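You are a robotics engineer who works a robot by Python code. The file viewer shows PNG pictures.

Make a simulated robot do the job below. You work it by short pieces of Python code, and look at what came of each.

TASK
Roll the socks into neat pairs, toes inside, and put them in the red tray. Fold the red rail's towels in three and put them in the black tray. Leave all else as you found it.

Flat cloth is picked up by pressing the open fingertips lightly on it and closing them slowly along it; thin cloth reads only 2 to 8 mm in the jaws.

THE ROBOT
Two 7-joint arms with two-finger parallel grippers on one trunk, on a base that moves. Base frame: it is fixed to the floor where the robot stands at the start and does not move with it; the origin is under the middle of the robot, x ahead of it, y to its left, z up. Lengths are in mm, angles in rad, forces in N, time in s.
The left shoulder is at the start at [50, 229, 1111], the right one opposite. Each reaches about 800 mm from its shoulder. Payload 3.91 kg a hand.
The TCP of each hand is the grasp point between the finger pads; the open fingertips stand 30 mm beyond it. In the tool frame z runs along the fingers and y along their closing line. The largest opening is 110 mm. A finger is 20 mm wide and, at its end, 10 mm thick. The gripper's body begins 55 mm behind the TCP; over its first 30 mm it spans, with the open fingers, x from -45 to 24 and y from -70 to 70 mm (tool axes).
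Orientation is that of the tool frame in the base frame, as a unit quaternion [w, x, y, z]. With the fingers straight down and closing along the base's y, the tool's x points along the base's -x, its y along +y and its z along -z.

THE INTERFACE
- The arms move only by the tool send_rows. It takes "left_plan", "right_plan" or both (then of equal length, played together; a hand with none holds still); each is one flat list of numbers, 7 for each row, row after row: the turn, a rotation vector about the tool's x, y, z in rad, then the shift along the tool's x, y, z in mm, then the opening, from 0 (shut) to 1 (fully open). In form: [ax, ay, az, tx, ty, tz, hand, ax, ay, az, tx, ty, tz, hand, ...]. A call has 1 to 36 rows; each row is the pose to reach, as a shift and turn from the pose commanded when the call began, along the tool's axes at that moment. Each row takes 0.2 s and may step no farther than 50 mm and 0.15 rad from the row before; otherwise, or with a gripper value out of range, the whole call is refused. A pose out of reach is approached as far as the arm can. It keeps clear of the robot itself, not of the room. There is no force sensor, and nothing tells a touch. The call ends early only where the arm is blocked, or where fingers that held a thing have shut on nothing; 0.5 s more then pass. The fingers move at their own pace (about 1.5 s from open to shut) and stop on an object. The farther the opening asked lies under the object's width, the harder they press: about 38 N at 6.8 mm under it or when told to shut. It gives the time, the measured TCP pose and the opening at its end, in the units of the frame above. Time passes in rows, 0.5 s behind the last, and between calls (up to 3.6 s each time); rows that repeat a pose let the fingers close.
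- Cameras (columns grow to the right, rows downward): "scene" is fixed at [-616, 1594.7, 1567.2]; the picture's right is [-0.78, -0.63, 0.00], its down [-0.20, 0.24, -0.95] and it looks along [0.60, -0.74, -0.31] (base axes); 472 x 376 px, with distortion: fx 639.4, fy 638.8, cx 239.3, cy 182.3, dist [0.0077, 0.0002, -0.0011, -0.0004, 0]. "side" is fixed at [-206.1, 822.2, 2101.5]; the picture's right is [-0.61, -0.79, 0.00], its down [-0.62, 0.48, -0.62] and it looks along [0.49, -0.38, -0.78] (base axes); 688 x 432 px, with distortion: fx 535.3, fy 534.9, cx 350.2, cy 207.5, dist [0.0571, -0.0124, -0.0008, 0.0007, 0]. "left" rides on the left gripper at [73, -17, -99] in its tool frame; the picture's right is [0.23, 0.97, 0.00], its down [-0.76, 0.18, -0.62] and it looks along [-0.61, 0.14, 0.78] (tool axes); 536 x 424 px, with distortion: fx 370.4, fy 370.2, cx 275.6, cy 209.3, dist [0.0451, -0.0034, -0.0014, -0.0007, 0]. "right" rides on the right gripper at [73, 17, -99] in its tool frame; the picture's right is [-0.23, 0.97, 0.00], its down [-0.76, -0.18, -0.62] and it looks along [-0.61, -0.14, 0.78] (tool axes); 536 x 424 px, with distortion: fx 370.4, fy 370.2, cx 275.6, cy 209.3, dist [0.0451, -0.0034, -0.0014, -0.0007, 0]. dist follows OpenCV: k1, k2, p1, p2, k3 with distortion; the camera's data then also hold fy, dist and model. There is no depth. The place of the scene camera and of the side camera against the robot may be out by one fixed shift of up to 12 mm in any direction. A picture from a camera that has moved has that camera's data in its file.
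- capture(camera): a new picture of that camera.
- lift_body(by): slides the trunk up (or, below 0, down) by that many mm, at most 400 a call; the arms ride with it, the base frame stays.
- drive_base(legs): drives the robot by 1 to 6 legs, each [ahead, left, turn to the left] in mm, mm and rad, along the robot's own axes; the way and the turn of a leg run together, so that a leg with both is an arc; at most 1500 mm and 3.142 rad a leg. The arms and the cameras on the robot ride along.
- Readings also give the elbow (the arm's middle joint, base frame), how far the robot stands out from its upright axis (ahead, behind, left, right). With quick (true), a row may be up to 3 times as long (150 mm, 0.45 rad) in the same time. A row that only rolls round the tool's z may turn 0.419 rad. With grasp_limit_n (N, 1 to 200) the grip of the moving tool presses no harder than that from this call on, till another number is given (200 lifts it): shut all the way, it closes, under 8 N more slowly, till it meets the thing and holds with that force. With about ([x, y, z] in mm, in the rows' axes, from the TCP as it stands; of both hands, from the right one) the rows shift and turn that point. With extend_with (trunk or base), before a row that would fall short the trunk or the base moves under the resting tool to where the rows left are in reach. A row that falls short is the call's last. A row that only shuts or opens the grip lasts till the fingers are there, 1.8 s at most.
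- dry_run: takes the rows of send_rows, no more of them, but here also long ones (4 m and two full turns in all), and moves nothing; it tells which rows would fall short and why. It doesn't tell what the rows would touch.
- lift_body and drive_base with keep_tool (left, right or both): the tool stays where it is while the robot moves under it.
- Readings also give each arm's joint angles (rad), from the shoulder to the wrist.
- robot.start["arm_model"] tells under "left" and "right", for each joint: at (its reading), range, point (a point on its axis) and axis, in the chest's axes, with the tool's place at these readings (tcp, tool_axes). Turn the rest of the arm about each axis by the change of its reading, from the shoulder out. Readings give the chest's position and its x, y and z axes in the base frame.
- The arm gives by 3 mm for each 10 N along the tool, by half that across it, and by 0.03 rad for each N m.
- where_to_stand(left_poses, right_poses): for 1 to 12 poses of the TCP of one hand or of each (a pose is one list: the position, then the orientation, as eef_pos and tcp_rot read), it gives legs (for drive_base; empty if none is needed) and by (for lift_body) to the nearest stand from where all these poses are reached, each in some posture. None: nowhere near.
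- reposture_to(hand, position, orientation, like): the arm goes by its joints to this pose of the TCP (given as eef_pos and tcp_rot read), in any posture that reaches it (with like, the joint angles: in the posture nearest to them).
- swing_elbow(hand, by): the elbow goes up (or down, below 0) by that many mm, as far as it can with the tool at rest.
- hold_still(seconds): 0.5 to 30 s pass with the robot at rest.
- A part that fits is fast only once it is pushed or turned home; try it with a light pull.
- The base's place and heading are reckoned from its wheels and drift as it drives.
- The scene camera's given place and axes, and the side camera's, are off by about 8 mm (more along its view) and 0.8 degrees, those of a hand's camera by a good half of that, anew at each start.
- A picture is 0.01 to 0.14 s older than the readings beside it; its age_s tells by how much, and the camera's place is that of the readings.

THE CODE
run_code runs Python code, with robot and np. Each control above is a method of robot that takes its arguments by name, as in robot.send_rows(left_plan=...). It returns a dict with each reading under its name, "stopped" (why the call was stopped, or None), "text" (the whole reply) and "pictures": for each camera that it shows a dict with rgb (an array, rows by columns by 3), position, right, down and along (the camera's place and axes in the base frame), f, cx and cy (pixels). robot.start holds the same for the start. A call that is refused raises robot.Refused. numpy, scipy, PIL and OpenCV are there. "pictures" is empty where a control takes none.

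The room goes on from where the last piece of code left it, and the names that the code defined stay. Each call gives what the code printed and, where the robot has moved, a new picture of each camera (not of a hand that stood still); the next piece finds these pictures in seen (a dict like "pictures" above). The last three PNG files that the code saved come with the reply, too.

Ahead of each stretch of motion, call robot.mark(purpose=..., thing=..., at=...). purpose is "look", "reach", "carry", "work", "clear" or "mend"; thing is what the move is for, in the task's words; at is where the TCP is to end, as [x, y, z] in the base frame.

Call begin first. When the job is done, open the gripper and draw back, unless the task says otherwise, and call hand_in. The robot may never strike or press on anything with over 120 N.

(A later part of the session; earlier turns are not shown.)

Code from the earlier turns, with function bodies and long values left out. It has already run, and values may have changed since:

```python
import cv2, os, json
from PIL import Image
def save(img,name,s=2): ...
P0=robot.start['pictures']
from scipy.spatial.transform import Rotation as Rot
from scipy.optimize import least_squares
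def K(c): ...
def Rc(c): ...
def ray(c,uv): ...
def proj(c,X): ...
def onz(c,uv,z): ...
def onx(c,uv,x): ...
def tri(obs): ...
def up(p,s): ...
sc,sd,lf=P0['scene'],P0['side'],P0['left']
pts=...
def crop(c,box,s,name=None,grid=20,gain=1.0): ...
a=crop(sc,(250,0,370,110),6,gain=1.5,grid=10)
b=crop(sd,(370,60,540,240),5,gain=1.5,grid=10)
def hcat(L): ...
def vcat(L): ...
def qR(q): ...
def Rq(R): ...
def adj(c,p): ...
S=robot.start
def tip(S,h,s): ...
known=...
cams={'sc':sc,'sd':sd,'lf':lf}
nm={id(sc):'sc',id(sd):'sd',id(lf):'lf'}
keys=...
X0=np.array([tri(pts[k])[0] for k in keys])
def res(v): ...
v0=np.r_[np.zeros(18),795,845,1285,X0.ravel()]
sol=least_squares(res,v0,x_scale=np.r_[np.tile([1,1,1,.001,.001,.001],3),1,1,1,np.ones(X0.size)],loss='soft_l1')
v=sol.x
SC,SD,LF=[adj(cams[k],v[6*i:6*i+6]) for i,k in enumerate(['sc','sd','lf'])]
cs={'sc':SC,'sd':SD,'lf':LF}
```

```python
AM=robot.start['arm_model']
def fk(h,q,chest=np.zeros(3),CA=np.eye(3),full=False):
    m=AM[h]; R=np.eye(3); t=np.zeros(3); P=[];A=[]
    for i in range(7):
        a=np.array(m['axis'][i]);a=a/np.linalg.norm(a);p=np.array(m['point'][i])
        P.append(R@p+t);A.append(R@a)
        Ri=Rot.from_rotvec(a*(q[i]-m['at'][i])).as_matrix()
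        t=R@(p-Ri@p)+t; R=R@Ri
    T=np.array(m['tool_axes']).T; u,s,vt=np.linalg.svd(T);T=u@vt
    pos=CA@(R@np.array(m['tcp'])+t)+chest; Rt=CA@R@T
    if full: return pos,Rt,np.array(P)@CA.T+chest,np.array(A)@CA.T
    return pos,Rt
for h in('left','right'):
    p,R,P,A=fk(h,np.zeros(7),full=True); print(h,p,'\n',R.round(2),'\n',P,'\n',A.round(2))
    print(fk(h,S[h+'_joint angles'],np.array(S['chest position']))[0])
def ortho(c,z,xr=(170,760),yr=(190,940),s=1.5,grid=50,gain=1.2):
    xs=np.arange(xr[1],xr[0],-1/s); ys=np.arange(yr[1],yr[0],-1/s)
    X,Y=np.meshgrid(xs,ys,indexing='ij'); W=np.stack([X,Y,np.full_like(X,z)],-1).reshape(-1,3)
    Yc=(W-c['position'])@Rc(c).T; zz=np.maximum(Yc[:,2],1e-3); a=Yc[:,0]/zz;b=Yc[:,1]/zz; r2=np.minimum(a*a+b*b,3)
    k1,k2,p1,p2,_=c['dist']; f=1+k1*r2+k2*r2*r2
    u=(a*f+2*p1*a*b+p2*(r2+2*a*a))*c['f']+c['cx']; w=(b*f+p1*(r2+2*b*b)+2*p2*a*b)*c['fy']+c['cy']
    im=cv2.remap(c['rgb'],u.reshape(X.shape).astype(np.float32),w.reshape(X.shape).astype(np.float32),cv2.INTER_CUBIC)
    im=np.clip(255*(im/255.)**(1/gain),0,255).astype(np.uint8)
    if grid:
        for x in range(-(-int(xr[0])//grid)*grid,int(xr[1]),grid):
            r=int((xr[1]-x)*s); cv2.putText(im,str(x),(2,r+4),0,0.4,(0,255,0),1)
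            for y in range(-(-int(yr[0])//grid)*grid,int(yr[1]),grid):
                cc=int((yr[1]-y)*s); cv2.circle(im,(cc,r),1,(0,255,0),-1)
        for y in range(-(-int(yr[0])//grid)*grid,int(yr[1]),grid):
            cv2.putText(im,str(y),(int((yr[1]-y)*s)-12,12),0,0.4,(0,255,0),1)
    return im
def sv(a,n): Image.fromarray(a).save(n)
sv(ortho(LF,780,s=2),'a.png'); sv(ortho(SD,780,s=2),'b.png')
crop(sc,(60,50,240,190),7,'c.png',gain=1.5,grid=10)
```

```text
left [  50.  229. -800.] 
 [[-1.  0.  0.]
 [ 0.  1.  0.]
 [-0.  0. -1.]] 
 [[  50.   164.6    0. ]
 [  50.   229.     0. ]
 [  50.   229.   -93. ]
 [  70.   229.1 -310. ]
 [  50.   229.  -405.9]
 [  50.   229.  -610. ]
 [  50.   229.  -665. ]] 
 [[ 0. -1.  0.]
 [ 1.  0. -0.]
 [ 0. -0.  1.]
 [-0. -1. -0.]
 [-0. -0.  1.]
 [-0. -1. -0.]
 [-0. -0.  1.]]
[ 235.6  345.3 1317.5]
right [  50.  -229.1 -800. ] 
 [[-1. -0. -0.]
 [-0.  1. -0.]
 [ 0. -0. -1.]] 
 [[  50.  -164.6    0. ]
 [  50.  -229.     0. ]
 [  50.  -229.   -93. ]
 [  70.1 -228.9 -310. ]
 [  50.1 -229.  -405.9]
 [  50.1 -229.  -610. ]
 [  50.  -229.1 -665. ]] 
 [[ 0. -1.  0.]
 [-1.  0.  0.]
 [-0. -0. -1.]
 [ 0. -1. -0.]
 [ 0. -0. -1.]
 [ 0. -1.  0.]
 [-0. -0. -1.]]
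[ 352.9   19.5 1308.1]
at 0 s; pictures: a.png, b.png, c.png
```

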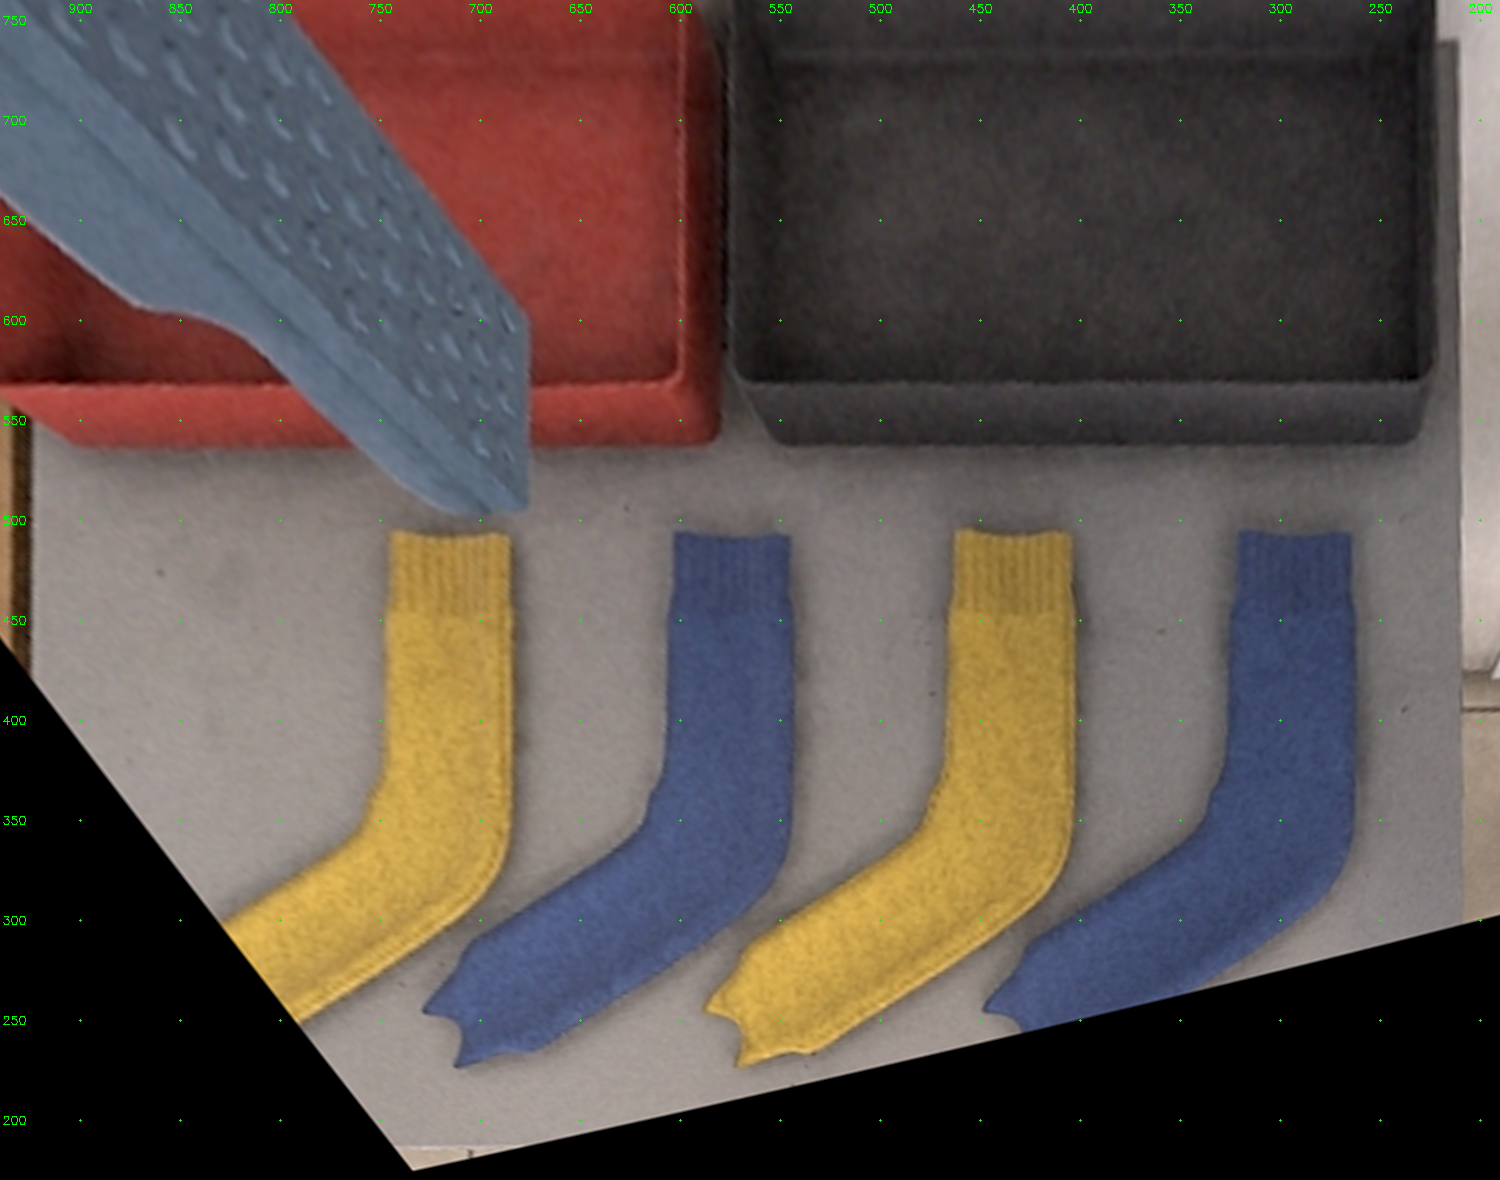

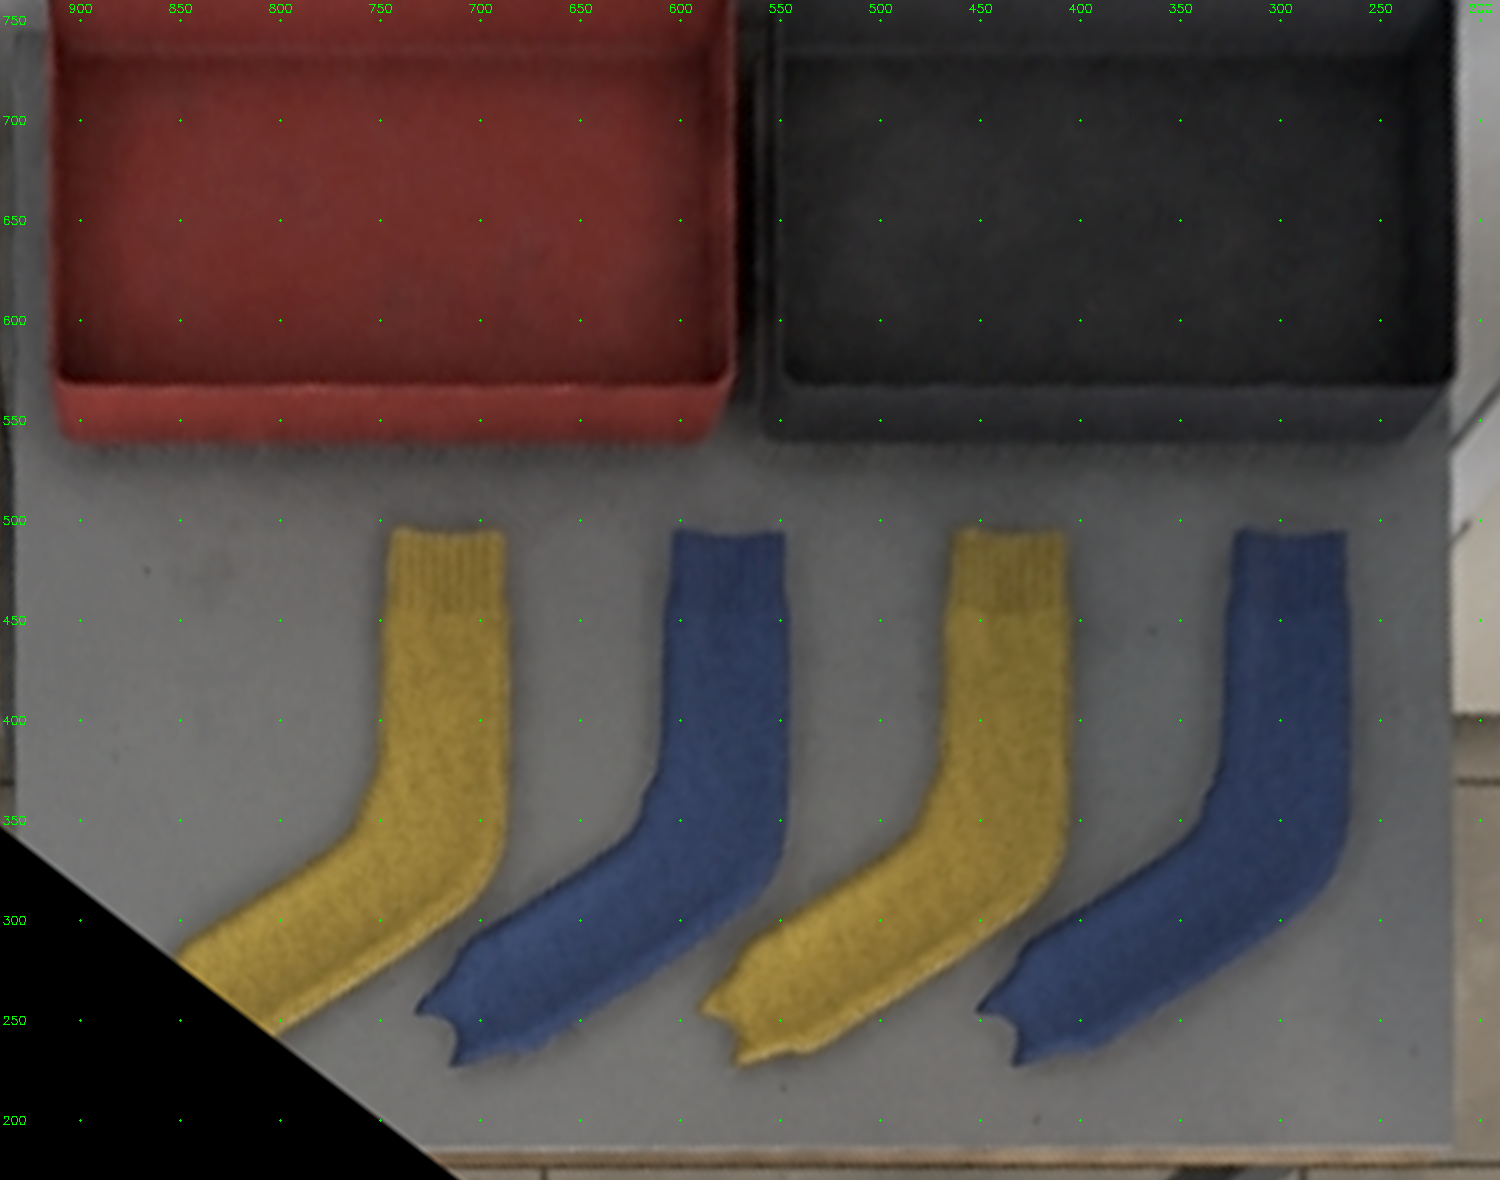

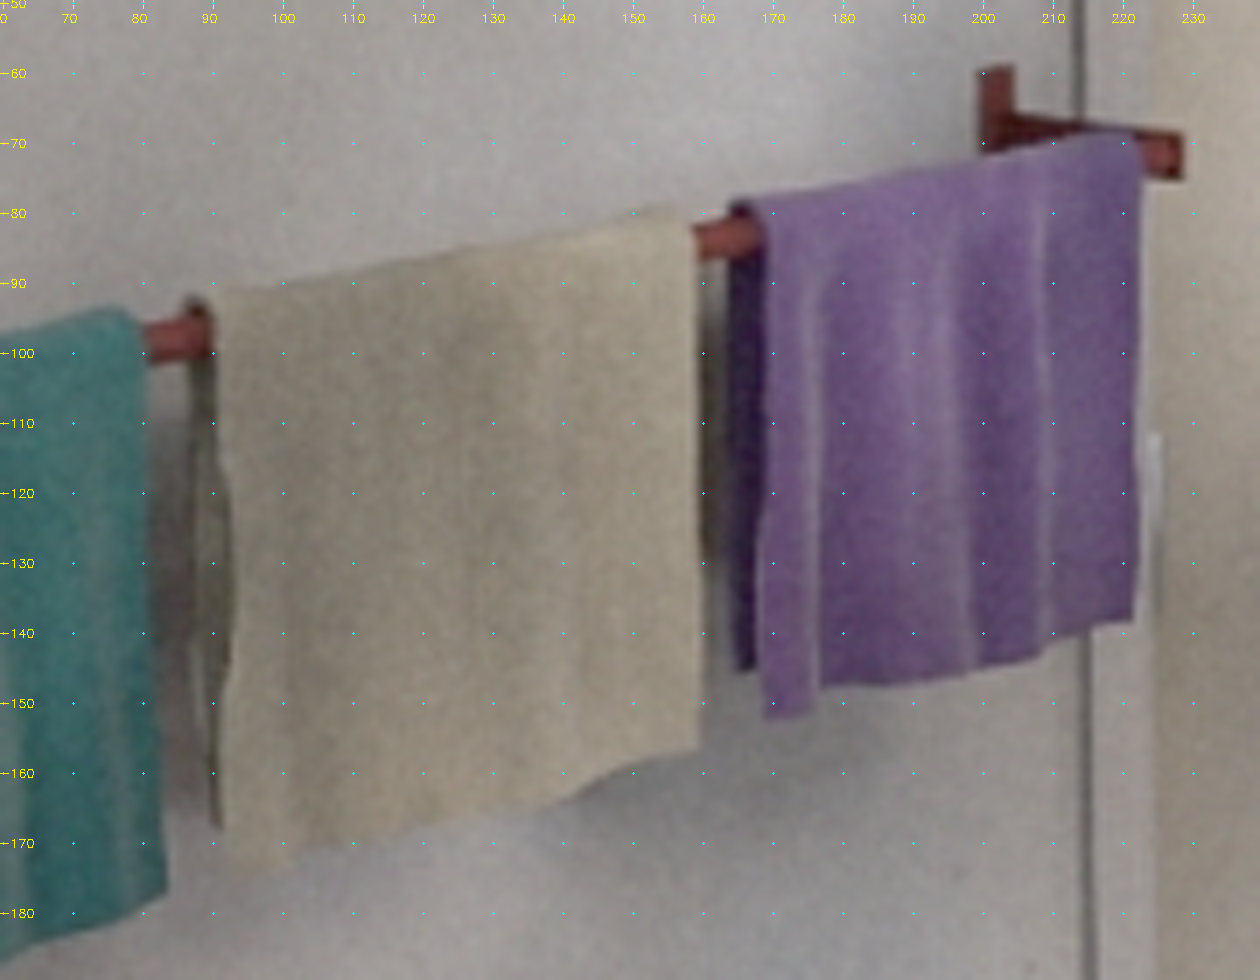

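```python
robot.mark(purpose="reach",thing="socks",at=[165,925,1317])
r=robot.drive_base(legs=[[-70,40,0],[0,540,0]])
print(r['text'])
ST=r
```

```text
time_s: 6.5
left_eef_pos: [165.7, 527.6, 1317.4]
left_tcp_rot: [0.001, -0.003, 1.0, 0.001]
left_grip_width: 109.9
left_joint angles: [0.358, 2.559, 0.227, 1.604, -0.492, 2.014, -2.906]
left_elbow: [-93.1, 578.0, 1362.0]
right_eef_pos: [283.4, 202.1, 1307.9]
right_tcp_rot: [-0.002, -0.001, 1.0, 0.0]
right_grip_width: 109.9
right_joint angles: [2.683, -0.005, -1.958, 1.025, 2.698, -1.897, 0.993]
right_elbow: [125.0, -26.2, 1385.0]
trunk travel left (down, up): [-331.0, 172.0]
robot x, y, heading: [-65.0, 181.7, -0.006]
stands out: [400.0, 300.0, 460.0, 300.0]
chest position: [-69.4, 182.2, 1110.8]
chest axes: [[1.0, 0.0007, 0.0], [-0.0007, 1.0, 0.0], [0.0, 0.0, 1.0]]
stopped in leg 2: the robot was blocked (the scanner: something stands in the base's way); the commanded pose is now the measured one
at 7 s; pictures: scene, right, left, side
```

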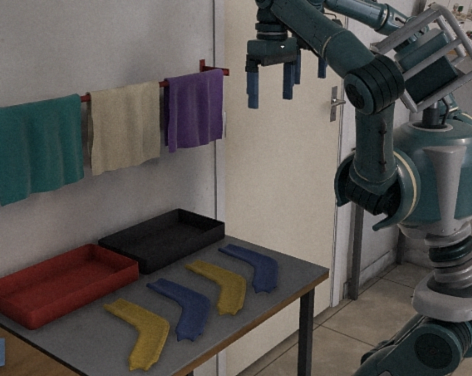

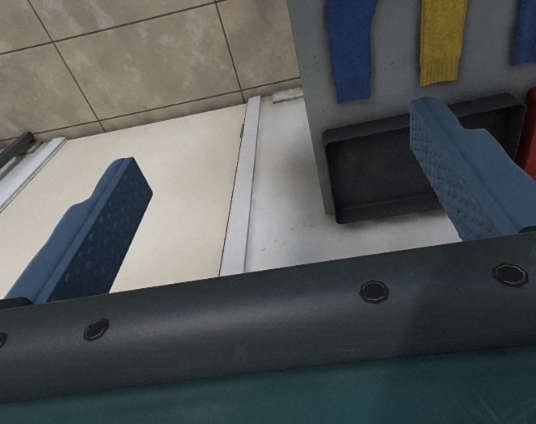

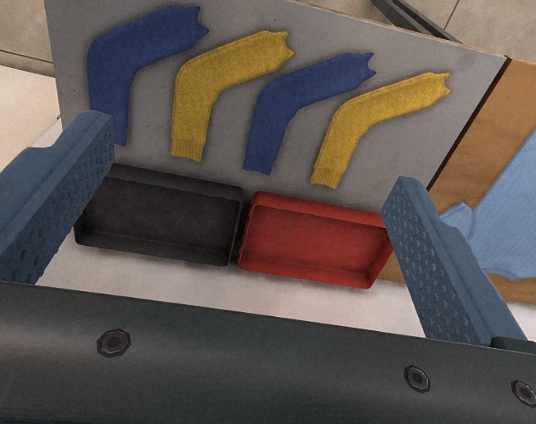

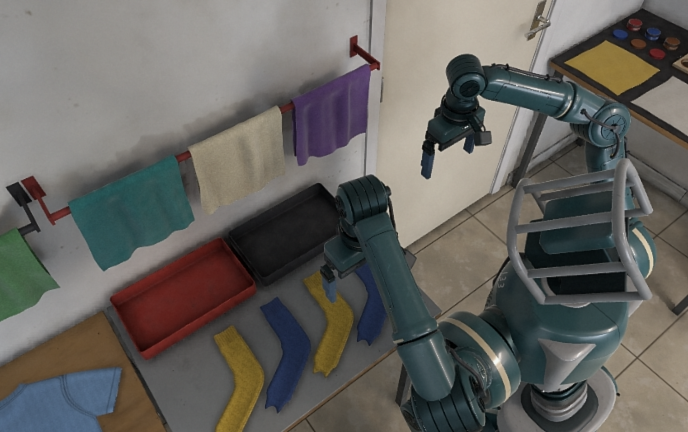

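```python
P1=dict(seen); ST1=r
robot.mark(purpose="reach",thing="socks",at=[165,915,1317])
r=robot.drive_base(legs=[[-50,15,0],[0,260,0],[45,115,0]])
print(r['text'])
ST=r
```

```text
time_s: 11.5
left_eef_pos: [159.9, 921.4, 1317.4]
left_tcp_rot: [0.001, -0.003, 1.0, 0.001]
left_grip_width: 109.9
left_joint angles: [0.358, 2.559, 0.227, 1.604, -0.492, 2.014, -2.906]
left_elbow: [-99.0, 972.1, 1361.9]
right_eef_pos: [276.9, 595.4, 1307.6]
right_tcp_rot: [-0.002, 0.0, 1.0, -0.001]
right_grip_width: 109.9
right_joint angles: [2.683, -0.005, -1.958, 1.025, 2.698, -1.897, 0.993]
right_elbow: [118.0, 367.0, 1384.9]
trunk travel left (down, up): [-331.0, 172.0]
robot x, y, heading: [-79.6, 577.7, -0.002]
stands out: [400.0, 300.0, 460.0, 300.0]
chest position: [-75.8, 575.9, 1110.7]
chest axes: [[1.0, -0.0008, 0.0], [0.0008, 1.0, -0.0003], [0.0, 0.0003, 1.0]]
at 12 s; pictures: scene, right, left, side
```

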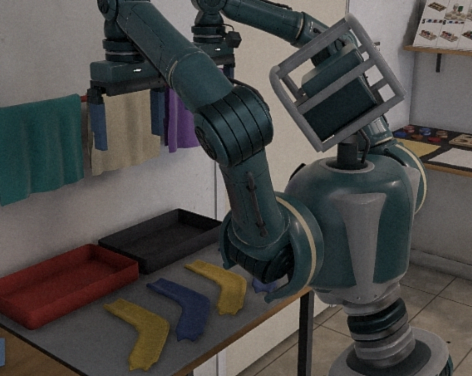

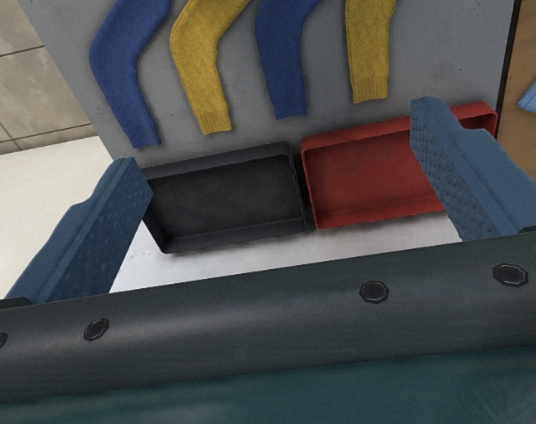

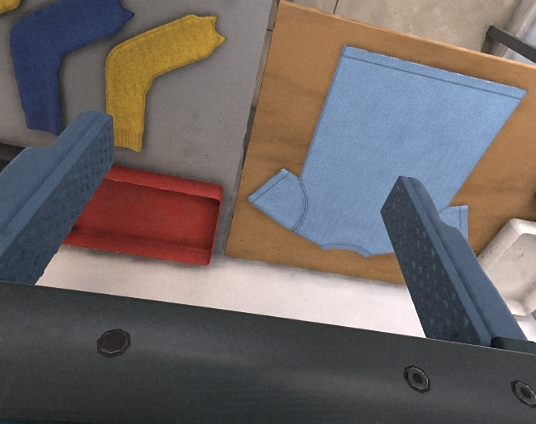

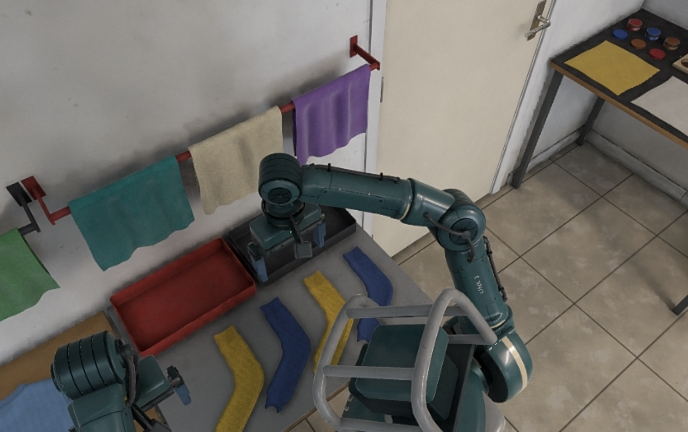

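```python
P2=dict(seen); ST2=ST
def toolpts(ST,h,pts):
    R=qR(ST[h+'_tcp_rot']); return np.array(ST[h+'_eef_pos'])+np.array(pts,float)@R.T
def fingers(ST,h):
    g=ST[h+'_grip_width']/2
    return toolpts(ST,h,[[x,s*(g+t),30] for s in(-1,1) for x,t in((-10,0),(10,0),(10,10),(-10,10))])
def mark_pts(c,X,box,s,gain=1.3,grid=10):
    a=crop(c,box,s,grid=grid,gain=gain)
    for u,w in proj(c,np.array(X).reshape(-1,3)):
        cv2.drawMarker(a,(int((u-box[0]+.5)*s),int((w-box[1]+.5)*s)),(255,0,0),cv2.MARKER_CROSS,10,1)
    return a
L=[]
for h,boxes in(('left',[(60,95,140,175),(365,160,445,240)]),('right',[(90,140,170,220),(390,85,470,165)])):
    L.append(hcat([mark_pts(P0[h],fingers(S,h),b,7) for b in boxes]))
sv(vcat(L),'a.png')
sv(ortho(P2['right'],780,s=2),'b.png')
sv(ortho(P2['left'],780,s=2),'c.png')
```

```text
at 12 s; pictures: a.png, b.png, c.png
```

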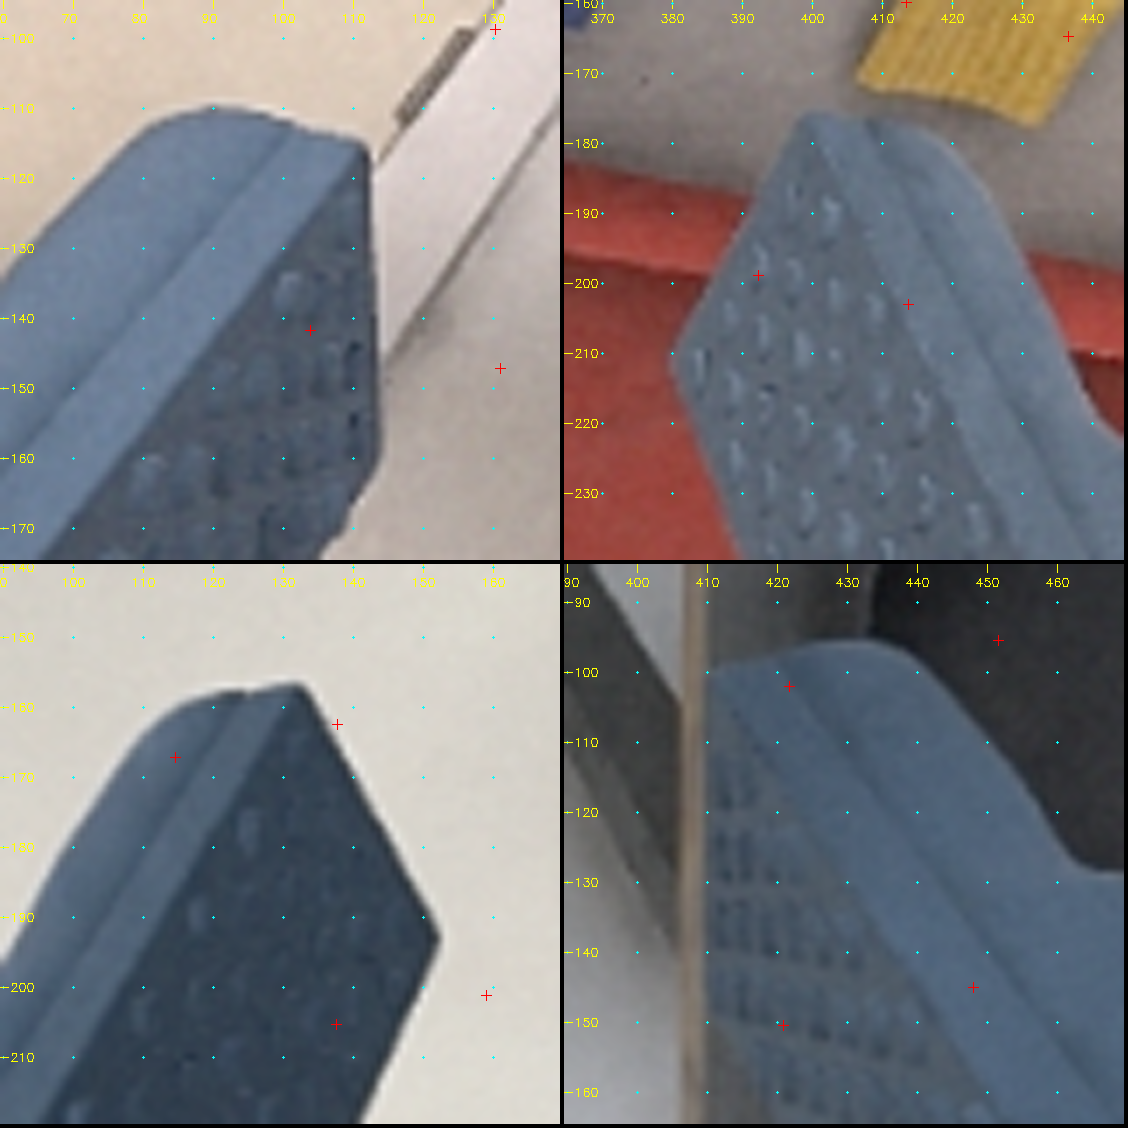

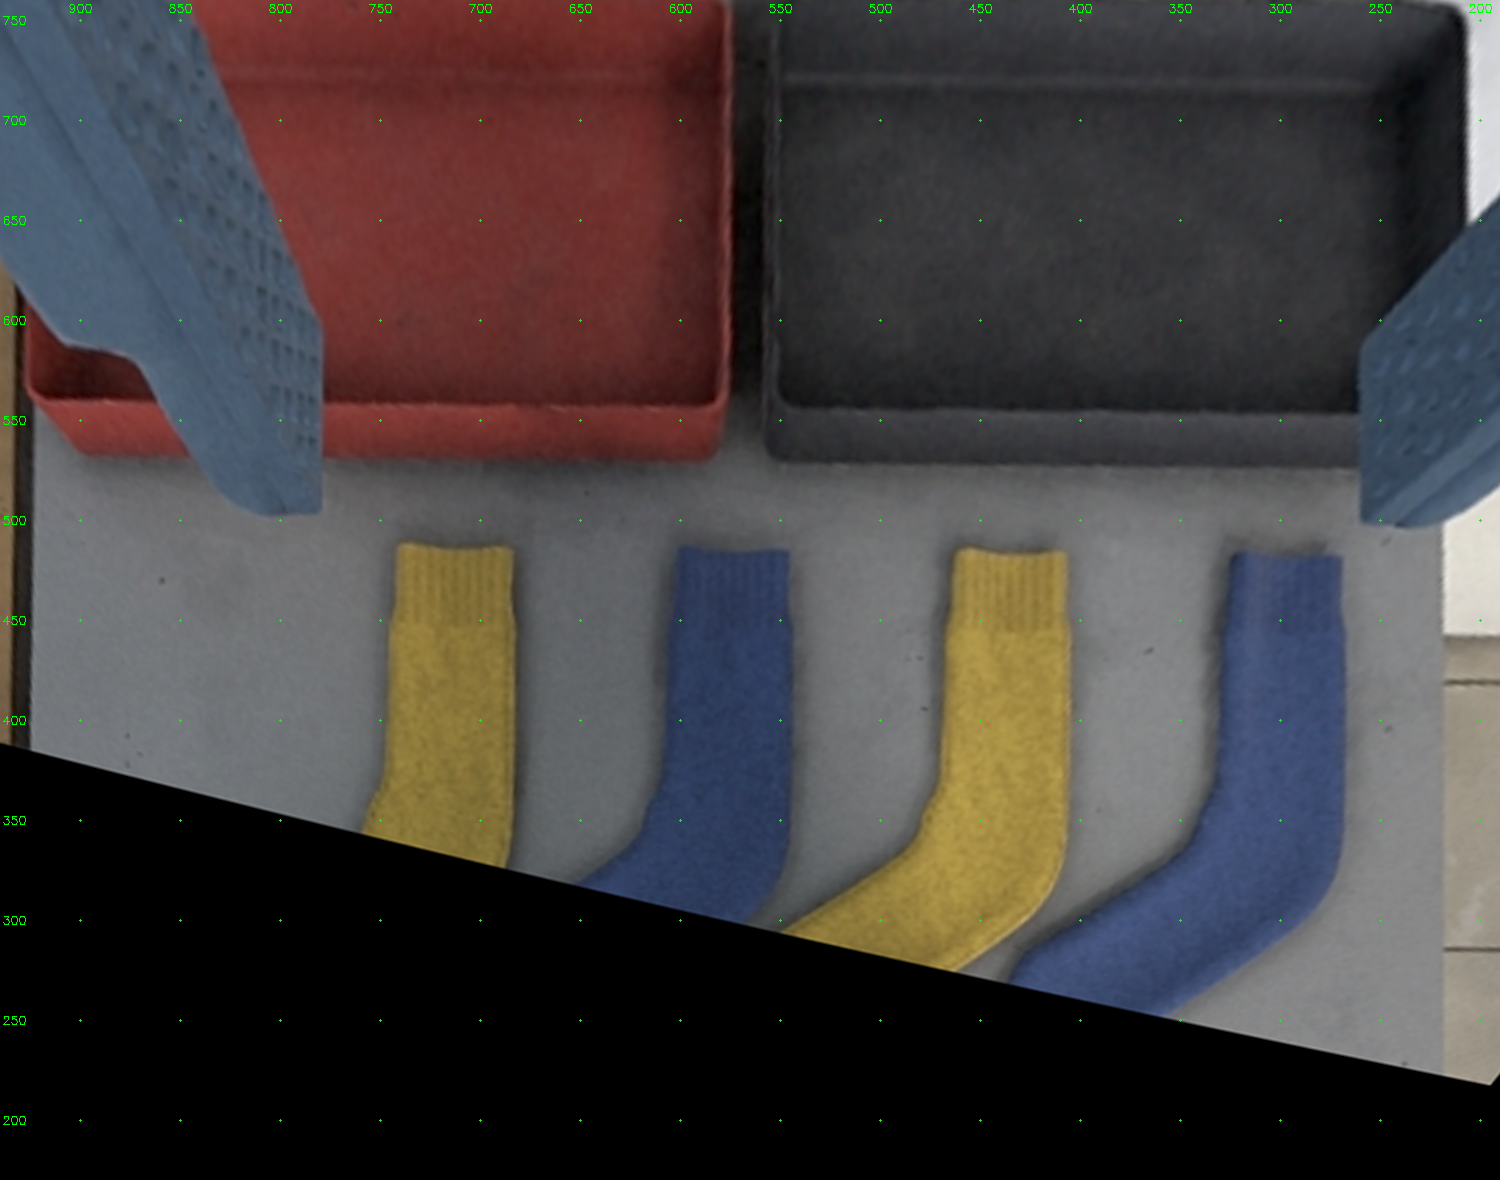

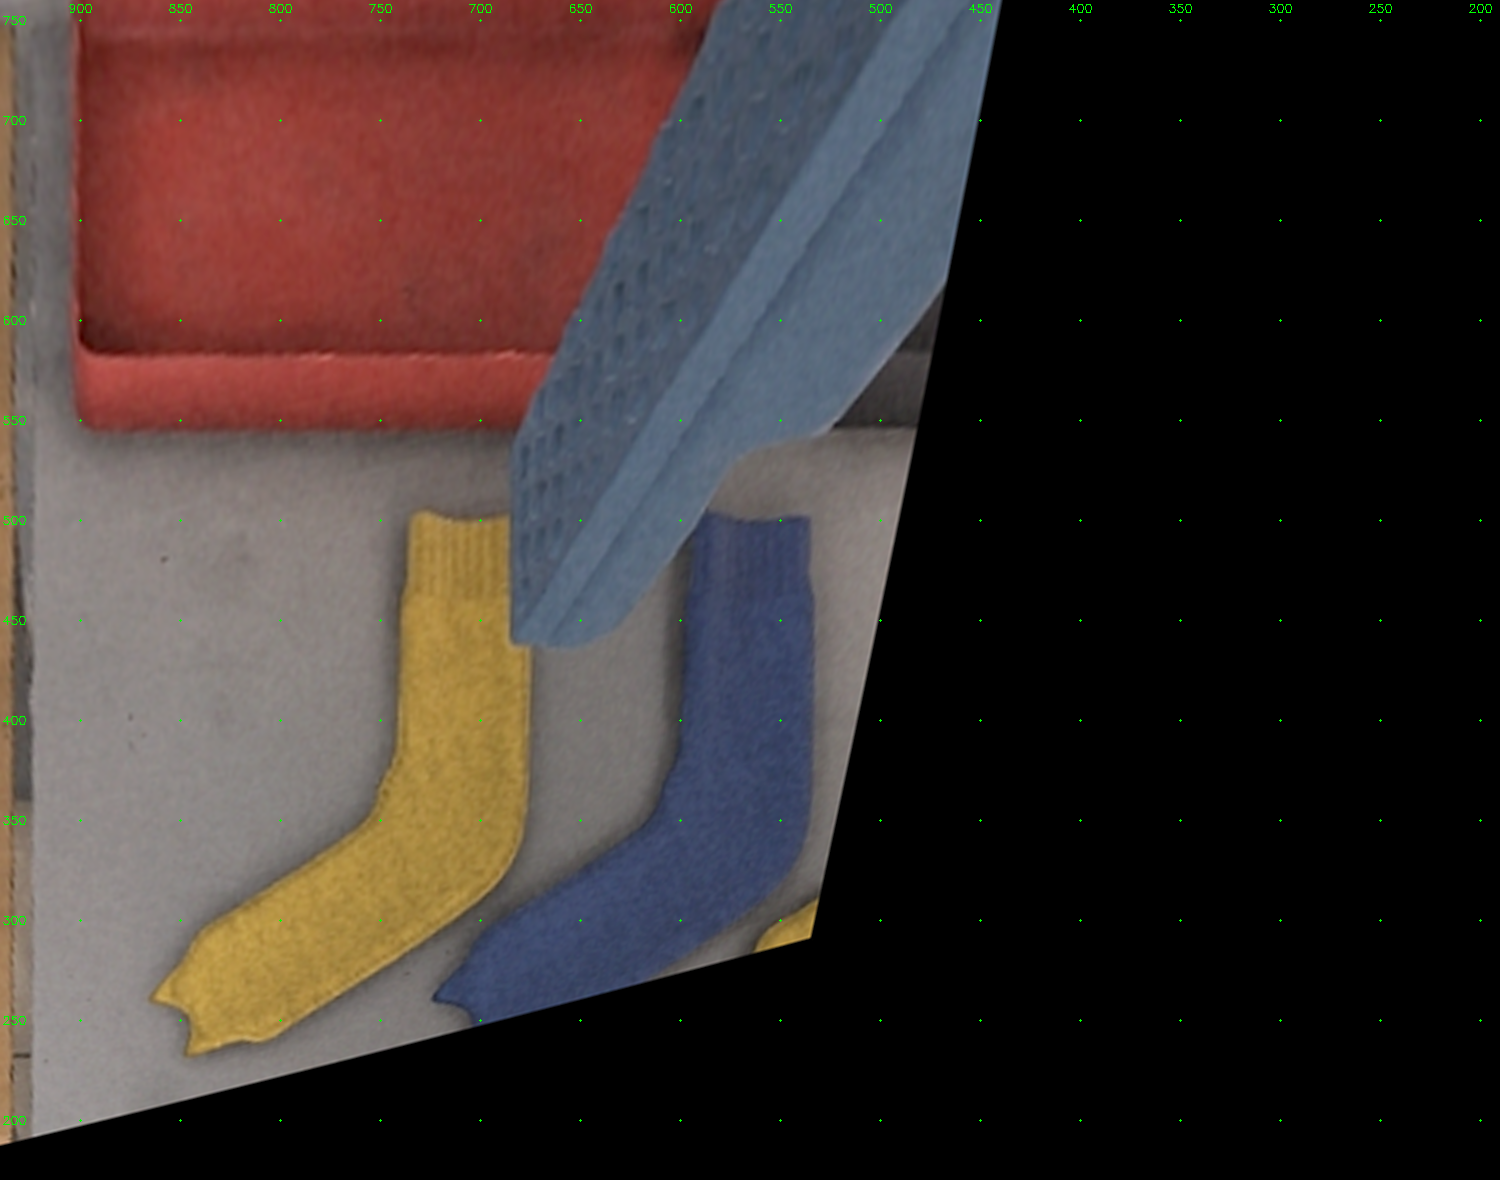

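```python
def cadj(c,p):
    # correction in the camera's own axes
    d=dict(c); M=Rc(c); d['position']=np.array(c['position'])+M.T@p[:3]
    M2=(M.T@Rot.from_rotvec(p[3:6]).as_matrix()).T
    d['right'],d['down'],d['along']=M2; return d
def shiftcam(c,e,piv=np.array([-75,576,0.])):
    d=dict(c); R=Rot.from_rotvec([0,0,e[2]]).as_matrix()
    d['position']=R@(np.array(c['position'])-piv)+piv+np.array([e[0],e[1],0]); d['right'],d['down'],d['along']=Rc(c)@R.T; return d
def fproj(c,X):
    Y=(np.atleast_2d(X)-c['position'])@np.array([c['right'],c['down'],c['along']]).T
    a=Y[:,0]/Y[:,2];b=Y[:,1]/Y[:,2];r2=a*a+b*b;k1,k2,p1,p2,_=c['dist'];f=1+k1*r2+k2*r2*r2
    return np.c_[(a*f+2*p1*a*b+p2*(r2+2*a*a))*c['f']+c['cx'],(b*f+p1*(r2+2*b*b)+2*p2*a*b)*c['fy']+c['cy']]
views=[('left',0,P0['left'],P0['left']),('left',1,P1['left'],P1['left']),('left',2,P2['left'],P2['left']),('right',1,P1['right'],P1['right']),('right',2,P2['right'],P2['right']),('side',0,sd,SD),('scene',0,sc,SC)]
feats=[]
for k in range(4):
    y=141*k
    feats+=[(494,265+y),(493,321+y),(228,431+y),(256,448+y),(325,272+y),(345,338+y)]
feats+=[(474,860),(444.5,360),(406,238),(413,473),(506,627),(187,212),(187,928)]
def patch(c,x,y,h,z=780): 
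    return ortho(c,z,(x-h,x+h),(y-h,y+h),s=2,grid=0).astype(np.float32)
def g(a):
    a=cv2.GaussianBlur(a,(0,0),1.5); a=np.log(a+8); return a-a.mean((0,1))
obs=[]
for j,(x,y) in enumerate(feats):
    h=22 if j<24 or j>28 else 6
    best=None
    for ref in (SD,LF,P1['left']):
        u=proj(ref,[x,y,780])
        if 15<u[0]<ref['rgb'].shape[1]-15 and 15<u[1]<ref['rgb'].shape[0]-15 and (j<24 or j>28 or ref is LF): best=ref;break
    if best is None: continue
    T=g(patch(best,x,y,h))
    for i,(n,e,raw,c) in enumerate(views):
        A=g(patch(c,x,y,h+16)); m=cv2.matchTemplate(A,T,cv2.TM_CCOEFF_NORMED); _,mx,_,(cx_,cy_)=cv2.minMaxLoc(m)
        if mx>(0.85 if h>10 else 0.6) and 0<cx_<m.shape[1]-1 and 0<cy_<m.shape[0]-1:
            ox=(m[cy_,cx_-1]-m[cy_,cx_+1])/2/(m[cy_,cx_-1]-2*mx+m[cy_,cx_+1]); oy=(m[cy_-1,cx_]-m[cy_+1,cx_])/2/(m[cy_-1,cx_]-2*mx+m[cy_+1,cx_])
            X=[x+16-(cy_+oy)/2,y+16-(cx_+ox)/2,780]; obs.append((j,i,proj(c,X)))
print(len(obs),np.bincount([o[1] for o in obs]))
fc={'left':([[10,-55,30],[-10,-55,30],[10,55,30],[-10,55,30]],[(112,114.3),(114.3,160),(399,175),(379.5,211.5)]),
    'right':([[10,-55,30],[-10,-55,30],[10,55,30],[-10,55,30]],[(132.5,156),(152.7,193),(409.5,99.3),(410,144)])}
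names=['left','right','side','scene']
OJ=np.array([o[0] for o in obs]);OI=np.array([o[1] for o in obs]);OU=np.array([o[2] for o in obs])
def unpack(v):
    m={n:v[6*i:6*i+6] for i,n in enumerate(names)}; ep=[v[24:27],v[27:30],np.zeros(3)]
    arm={'left':v[30:36],'right':v[36:42]}
    return m,ep,arm,v[42],v[43:].reshape(-1,3)
def res2(v):
    m,ep,arm,zt,X=unpack(v); r=[]
    for n,(sp,sr) in zip(names,[(3.5,.006),(3.5,.006),(8,.009),(8,.009)]): r+=list(m[n][:3]/sp)+list(m[n][3:]/sr)
    for e in ep[:2]: r+=list(e/[6,6,.01])
    for a in arm.values(): r+=list(a[:3]/2)+list(a[3:]/.003)
    for i,(n,e,raw,_) in enumerate(views):
        c=cadj(raw,m[n])
        if n in arm: c=cadj(c,arm[n])
        c=shiftcam(c,ep[e]); k=OI==i
        r+=list(((fproj(c,X[OJ[k]])-OU[k])/0.4).ravel())
    for h in('left','right'):
        r+=list(((fproj(cadj(P0[h],m[h]),toolpts(S,h,fc[h][0]))-fc[h][1])/1.2).ravel())
    for x,o in known:
        for k,uv in o: r+=list((fproj(cadj(cams[k],m['scene' if k=='sc' else 'side']),x)[0]-uv)/1.5)
    r+=list((X[:24,2]-zt-4)/2.5)+list((X[24:,2]-zt)/0.7)+list(((X[:,:2]-np.array(feats))/50).ravel())
    return np.array(r)
v0=np.r_[np.zeros(42),776,np.c_[feats,np.full(len(feats),779)].ravel()]
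xs=np.r_[np.tile([1,1,1,.001,.001,.001],4),np.tile([1,1,.001],2),np.tile([1,1,1,.001,.001,.001],2),1,np.ones(3*len(feats))]
sol=least_squares(res2,v0,x_scale=xs,loss='soft_l1',max_nfev=60)
MNT,EP,ARM,ZT,XF=unpack(sol.x); print(sol.cost,ZT)
for n in names: print(n,MNT[n][:3],np.degrees(MNT[n][3:]).round(2))
print([ (e[:2],np.degrees(e[2]).round(2)) for e in EP]); print({k:(a[:3],np.degrees(a[3:])) for k,a in ARM.items()}); print(XF)
for h in fc: print(fproj(cadj(P0[h],MNT[h]),toolpts(S,h,fc[h][0]))-fc[h][1])
```

```text
132 [24 27  7  8 19 28 19]
127.22012641306577 773.2687845141063
left [ 5.2 -5.5  1.1] [0.1 0.2 0. ]
right [ 3.3  1.8 -3.4] [-0.4  0.1 -0.4]
side [-7.9  7.9 -2.6] [-0.1  0.1 -0.4]
scene [-1.4 -1.9  1.4] [-0.9 -0.1 -0.6]
[(array([0.2, 0.6]), np.float64(-0.08)), (array([0.2, 0.1]), np.float64(-0.08)), (array([0., 0.]), np.float64(0.0))]
{'left': (array([-0.6, -0.3,  1.3]), array([0., 0., 0.])), 'right': (array([-0.5, -0.2, -1.3]), array([-0. , -0. , -0.1]))}
[[494.2 262.  776.5]
 [493.9 320.6 776.4]
 [227.4 429.4 776.7]
 [254.8 447.7 777.2]
 [323.5 269.6 777.5]
 [346.  336.8 775.5]
 [493.  404.6 778.3]
 [490.4 461.7 780.6]
 [228.1 571.1 776.2]
 [255.7 588.  776.7]
 [324.1 412.3 779.8]
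 [344.8 478.1 776.7]
 [495.5 544.  774.7]
 [492.9 602.5 777.3]
 [227.5 712.4 776.4]
 [256.1 729.1 775.8]
 [326.6 551.  775.7]
 [345.8 619.  774.5]
 [493.3 686.7 777.1]
 [490.4 742.6 779.8]
 [222.  859.2 777.3]
 [250.1 876.8 776.3]
 [324.2 694.  778.7]
 [345.2 760.  776. ]
 [475.8 864.5 773.5]
 [445.5 361.3 773.4]
 [406.9 238.3 773.3]
 [414.4 475.5 773.5]
 [508.3 630.4 773.2]
 [187.6 208.1 773.3]
 [181.8 935.9 773.3]]
[[ 0.1 -0.6]
 [-0.   1.4]
 [ 0.4 -1.1]
 [-0.3  0.5]]
[[-0.2 -0.7]
 [ 0.7  0.9]
 [ 0.3 -1.2]
 [-0.5  1.7]]
at 12 s; pictures: none, as the robot has not moved
```

```python
from scipy.interpolate import PchipInterpolator
def cam(n,P=None):
    P=seen if P is None else P
    return cadj(P[n],MNT[n])
def snap(n): return cadj(robot.capture(camera=n)['pictures'][n],MNT[n])
def Rz(a): return Rot.from_euler('z',a,degrees=True).as_matrix()
def Ry(a): return Rot.from_euler('y',a,degrees=True).as_matrix()
def Rx(a): return Rot.from_euler('x',a,degrees=True).as_matrix()
RD=np.diag([-1.,1,-1])
def ori(yaw=0,lean=0,tilt=0,roll=0):
    # fingers down; lean>0 swings the fingers forward (away from the camera side), tilt about tool x, roll about tool z
    return Rz(yaw)@Ry(-lean)@RD@Rx(tilt)@Rz(roll)
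CMD={}
def sync(r,hands=('left','right')):
    for h in hands:
        CMD[h]=(np.array(r[h+'_eef_pos'],float),qR(r[h+'_tcp_rot']),CMD[h][2] if h in CMD else 110.)
sync(ST)
def ang(A,B): return np.linalg.norm(Rot.from_matrix(A.T@B).as_rotvec())
def slerp(A,B,t): return A@Rot.from_rotvec(t*Rot.from_matrix(A.T@B).as_rotvec()).as_matrix()
def path(start,wps,n=None,v=38,w=0.115,ease=0.6):
    W=[start]+[(np.array(p,float),R,o) for p,R,o in wps]
    d=[max(np.linalg.norm(b[0]-a[0])/v,ang(a[1],b[1])/w,abs(b[2]-a[2])/30,1e-3) for a,b in zip(W,W[1:])]
    s=np.r_[0,np.cumsum(d)]
    if n is None: n=max(2,int(np.ceil(s[-1]*1.08)))
    f=PchipInterpolator(s,np.array([a[0] for a in W])) if len(W)>2 else (lambda t: W[0][0]+(W[1][0]-W[0][0])*t/s[-1])
    u=np.arange(1,n+1)/n; u=u-ease*0.35*np.sin(2*np.pi*u)/(2*np.pi)*1.6
    out=[]
    for t in u*s[-1]:
        i=min(np.searchsorted(s,t,side='right')-1,len(d)-1); k=min(1,(t-s[i])/d[i])
        out.append((np.array(f(min(t,s[-1]))),slerp(W[i][1],W[i+1][1],k),W[i][2]+k*(W[i+1][2]-W[i][2])))
    return out
def both(L,Rr,sl=None,sr=None,**k):
    sl=sl or CMD['left']; sr=sr or CMD['right']
    n=k.pop('n',None) or max(len(path(sl,L,**k)),len(path(sr,Rr,**k)))
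    return path(sl,L,n=n,**k),path(sr,Rr,n=n,**k)
def rows(h,seq,base=None):
    p0,R0,_=base or CMD[h]; out=[]; prev=np.zeros(3)
    for p,R,o in seq:
        rv=Rot.from_matrix(R0.T@R).as_rotvec(); a=np.linalg.norm(rv)
        if a>1e-6:
            c=[rv/a*(a+2*np.pi*k) for k in(-2,-1,0,1,2)]; rv=min(c,key=lambda x:np.linalg.norm(x-prev))
        prev=rv
        out+=[round(float(x),5) for x in rv]+[round(float(x),2) for x in R0.T@(p-p0)]+[round(float(np.clip(o/110,0,1)),4)]
    return out
def show(r):
    for h in('left','right'):
        p=np.array(r[h+'_eef_pos']); print(h,p,'err',p-CMD[h][0],'%.3f'%ang(qR(r[h+'_tcp_rot']),CMD[h][1]),'grip',r[h+'_grip_width'],'q',r[h+'_joint angles'],'elb',r[h+'_elbow'])
    print('t',r['time_s'],'chest',r['chest position'],'stopped:',r['stopped'])
def go(left=None,right=None,**kw):
    global ST
    n=len(left or right)
    for a in range(0,n,36):
        k=dict(kw)
        if left: k['left_plan']=rows('left',left[a:a+36])
        if right: k['right_plan']=rows('right',right[a:a+36])
        r=robot.send_rows(**k); ST=r
        for h,s in(('left',left),('right',right)):
            if s: CMD[h]=s[a:a+36][-1]
        if r['stopped']:
            show(r); print(r['text'].splitlines()[-1])
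            if 'commanded pose is now the measured' in r['text']: sync(r)
            return r
    show(r)
    tail=r['text'].split('chest axes')[-1].split('\n',1)
    if len(tail)>1: print(tail[1])
    return r
def dry(left=None,right=None):
    k={}
    for h,s in(('left',left),('right',right)):
        if s:
            if len(s)>36: s=[s[int(round(i))] for i in np.linspace(0,len(s)-1,36)]
            k[h+'_plan']=rows(h,s)
    r=robot.dry_run(**k); print(r['text']); return r
def tcp(tip,R): return np.array(tip,float)-30*R[:,2]
def ik(h,p,R,q0,chest=None,wq=1e-2):
    chest=np.array(ST['chest position']) if chest is None else np.array(chest,float)
    lo,hi=np.array(AM[h]['range']).T
    def f(q):
        pp,RR=fk(h,q,chest); return np.r_[(pp-p),300*Rot.from_matrix(R.T@RR).as_rotvec(),wq*(q-q0)]
    s=least_squares(f,np.clip(q0,lo+.03,hi-.03),bounds=(lo+.02,hi-.02)); return s.x,np.linalg.norm(s.fun[:6])
D=np.array([0.521,-0.853,0]); Wd=np.array([0.853,0.521,0])
def toe(k): return np.array([241.6,438.4+141*k,0])
def cuff(k): return np.array([493,292+141*k,0.])
RT=ori(31.4); RCf=ori(90,20)
pl=tcp(toe(2)+38*D+[0,0,ZT+70],RT); pr=tcp(cuff(2)+[-32,0,ZT+70],RCf)
L,Rr=both([(pl,RT,36)],[(pr,RCf,36)]); print(len(L))
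r=dry(L,Rr); print(r.keys())
```

```text
16
left hand would fall short: row 16 (row 16: joint 1, 2 at its end (1 is at the shoulder); short by 12.0 mm and 0.017 rad; another posture of the arm reaches the last pose; with extend_with the robot looks for a place from which the rows are in reach)
dict_keys(['stopped', 'text', 'left hand would fall short', 'pictures'])
at 12 s; pictures: scene, side
```

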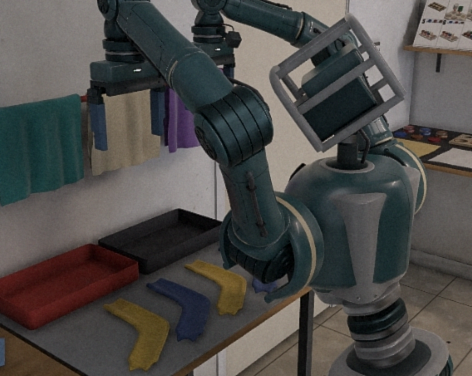

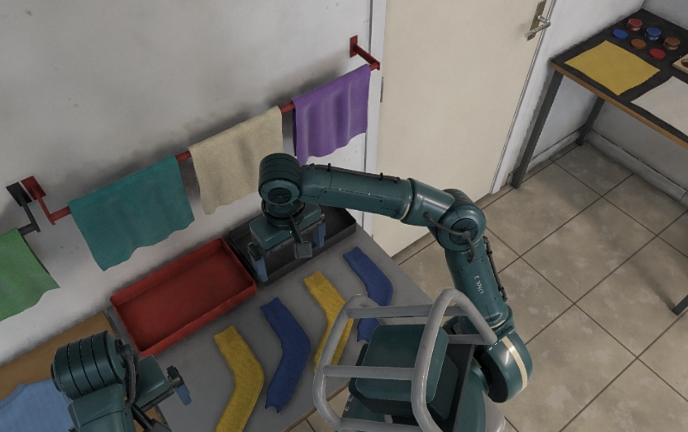

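```python
np.set_printoptions(precision=2,suppress=True,linewidth=170)
rng=np.random.default_rng(0)
def sols(h,p,R,n=40,chest=None,k=6,pr=True):
    lo,hi=np.array(AM[h]['range']).T; out=[]
    ch=np.array(ST['chest position']) if chest is None else np.array(chest,float)
    for i in range(n):
        q0=rng.uniform(lo,hi); q0[1]=rng.uniform(0,1.3)
        def f(q):
            pp,RR=fk(h,q,ch); return np.r_[(pp-p),300*Rot.from_matrix(R.T@RR).as_rotvec(),0.5*((q-(lo+hi)/2)/((hi-lo)/2))**4]
        s=least_squares(f,q0,bounds=(lo,hi),max_nfev=60)
        if np.linalg.norm(s.fun[:6])<1:
            q=s.x
            if all(np.abs(q-o[1]).max()>0.3 for o in out): out.append((min((q-lo).min(),(hi-q).min()),q))
    out.sort(key=lambda o:-o[0])
    if pr:
        for m,q in out[:k]: print('  m %.2f'%m,q,'elbow',fk(h,q,ch,full=True)[2][3].round(0))
    return [o[1] for o in out]
print('L toe2'); a=sols('left',pl,RT,n=14)
print('L toe0'); a=sols('left',tcp(toe(0)+38*D+[0,0,ZT+5],RT),RT,n=14)
print('R cuff2'); a=sols('right',pr,RCf,n=14)
print('R cuff0'); a=sols('right',tcp(cuff(0)+[-32,0,ZT+5],RCf),RCf,n=14)
```

```text
L toe2
  m 0.32 [ 1.3   0.68 -1.46  2.2   1.37 -1.65  2.04] elbow [ 219.  985. 1045.]
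  m 0.32 [ 1.62  0.67 -1.8   2.2  -1.65  1.39 -1.06] elbow [ 229.  982. 1119.]
  m 0.32 [ 1.84  0.6  -2.03  2.2   1.58 -1.2   2.09] elbow [ 232.  966. 1173.]
L toe0
  m 0.14 [ 1.29 -0.26 -1.66  1.33  1.31 -1.49  2.17] elbow [ 256.  705. 1028.]
  m 0.13 [ 1.36 -0.27 -1.74  1.33 -1.74  1.42 -0.96] elbow [ 261.  703. 1047.]
R cuff2
  m 0.73 [ 1.39  0.32 -1.47  1.28  1.6  -1.28 -0.66] elbow [ 270.  267. 1058.]
  m 0.55 [ 1.59  0.31 -1.8   1.28 -1.26  1.08  2.45] elbow [ 275.  270. 1111.]
R cuff0
  m 0.76 [ 1.28  0.86 -1.5   1.24 -1.36  1.25  1.87] elbow [ 182.  124. 1049.]
  m 0.64 [ 1.1   0.84 -1.19  1.24 -1.54  1.37  1.88] elbow [ 175.  129. 1016.]
  m 0.34 [ 1.69  0.78 -2.23  1.24 -0.88  0.97  1.72] elbow [ 206.  141. 1126.]
  m 0.33 [ 0.79  0.64 -0.55  1.24  1.18 -1.67 -1.31] elbow [167. 170. 943.]
  m 0.15 [ 1.67 -0.25  2.2   1.24  1.48  1.32  0.61] elbow [ 278.  407. 1130.]
  m 0.08 [ 1.03 -0.28  1.06  1.24 -0.71 -1.93 -2.3 ] elbow [238. 417. 962.]
at 12 s; pictures: none, as the robot has not moved
```

```python
def jpath(h,q1,n=8,q0=None):
    q0=np.array(ST[h+'_joint angles']) if q0 is None else q0
    for t in np.linspace(0,1,n+1):
        p,R,P,_=fk(h,q0+t*(q1-q0),np.array(ST['chest position']),full=True); print(' ',p.round(0),'z',R[:,2],'elb',P[3].round(0))
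pl1=tcp(toe(2)+38*D+[0,0,ZT+130],RT)
ql,e=ik('left',pl1,RT,np.array([1.5,0.68,-1.62,2.2,-1.7,1.5,-1.07])); print(ql,e)
jpath('left',ql)
```

```text
[ 1.59  0.69 -1.55  2.21 -1.54  1.59 -1.07] 1.0732116807575398e-07
  [ 160.  921. 1318.] z [ 0.  0. -1.] elb [ -99.  972. 1362.]
  [ 159.  993. 1258.] z [ 0.03 -0.14 -0.99] elb [-112. 1031. 1306.]
  [ 175. 1026. 1181.] z [ 0.02 -0.27 -0.96] elb [-103. 1076. 1241.]
  [ 205. 1017. 1103.] z [-0.03 -0.36 -0.93] elb [ -72. 1105. 1178.]
  [ 241.  971. 1039.] z [-0.09 -0.39 -0.92] elb [ -20. 1115. 1126.]
  [270. 901. 995.] z [-0.15 -0.35 -0.92] elb [  44. 1107. 1092.]
  [284. 821. 968.] z [-0.17 -0.26 -0.95] elb [ 112. 1081. 1079.]
  [279. 746. 950.] z [-0.12 -0.14 -0.98] elb [ 176. 1040. 1088.]
  [261. 688. 933.] z [ 0. -0. -1.] elb [ 226.  986. 1116.]
at 12 s; pictures: none, as the robot has not moved
```

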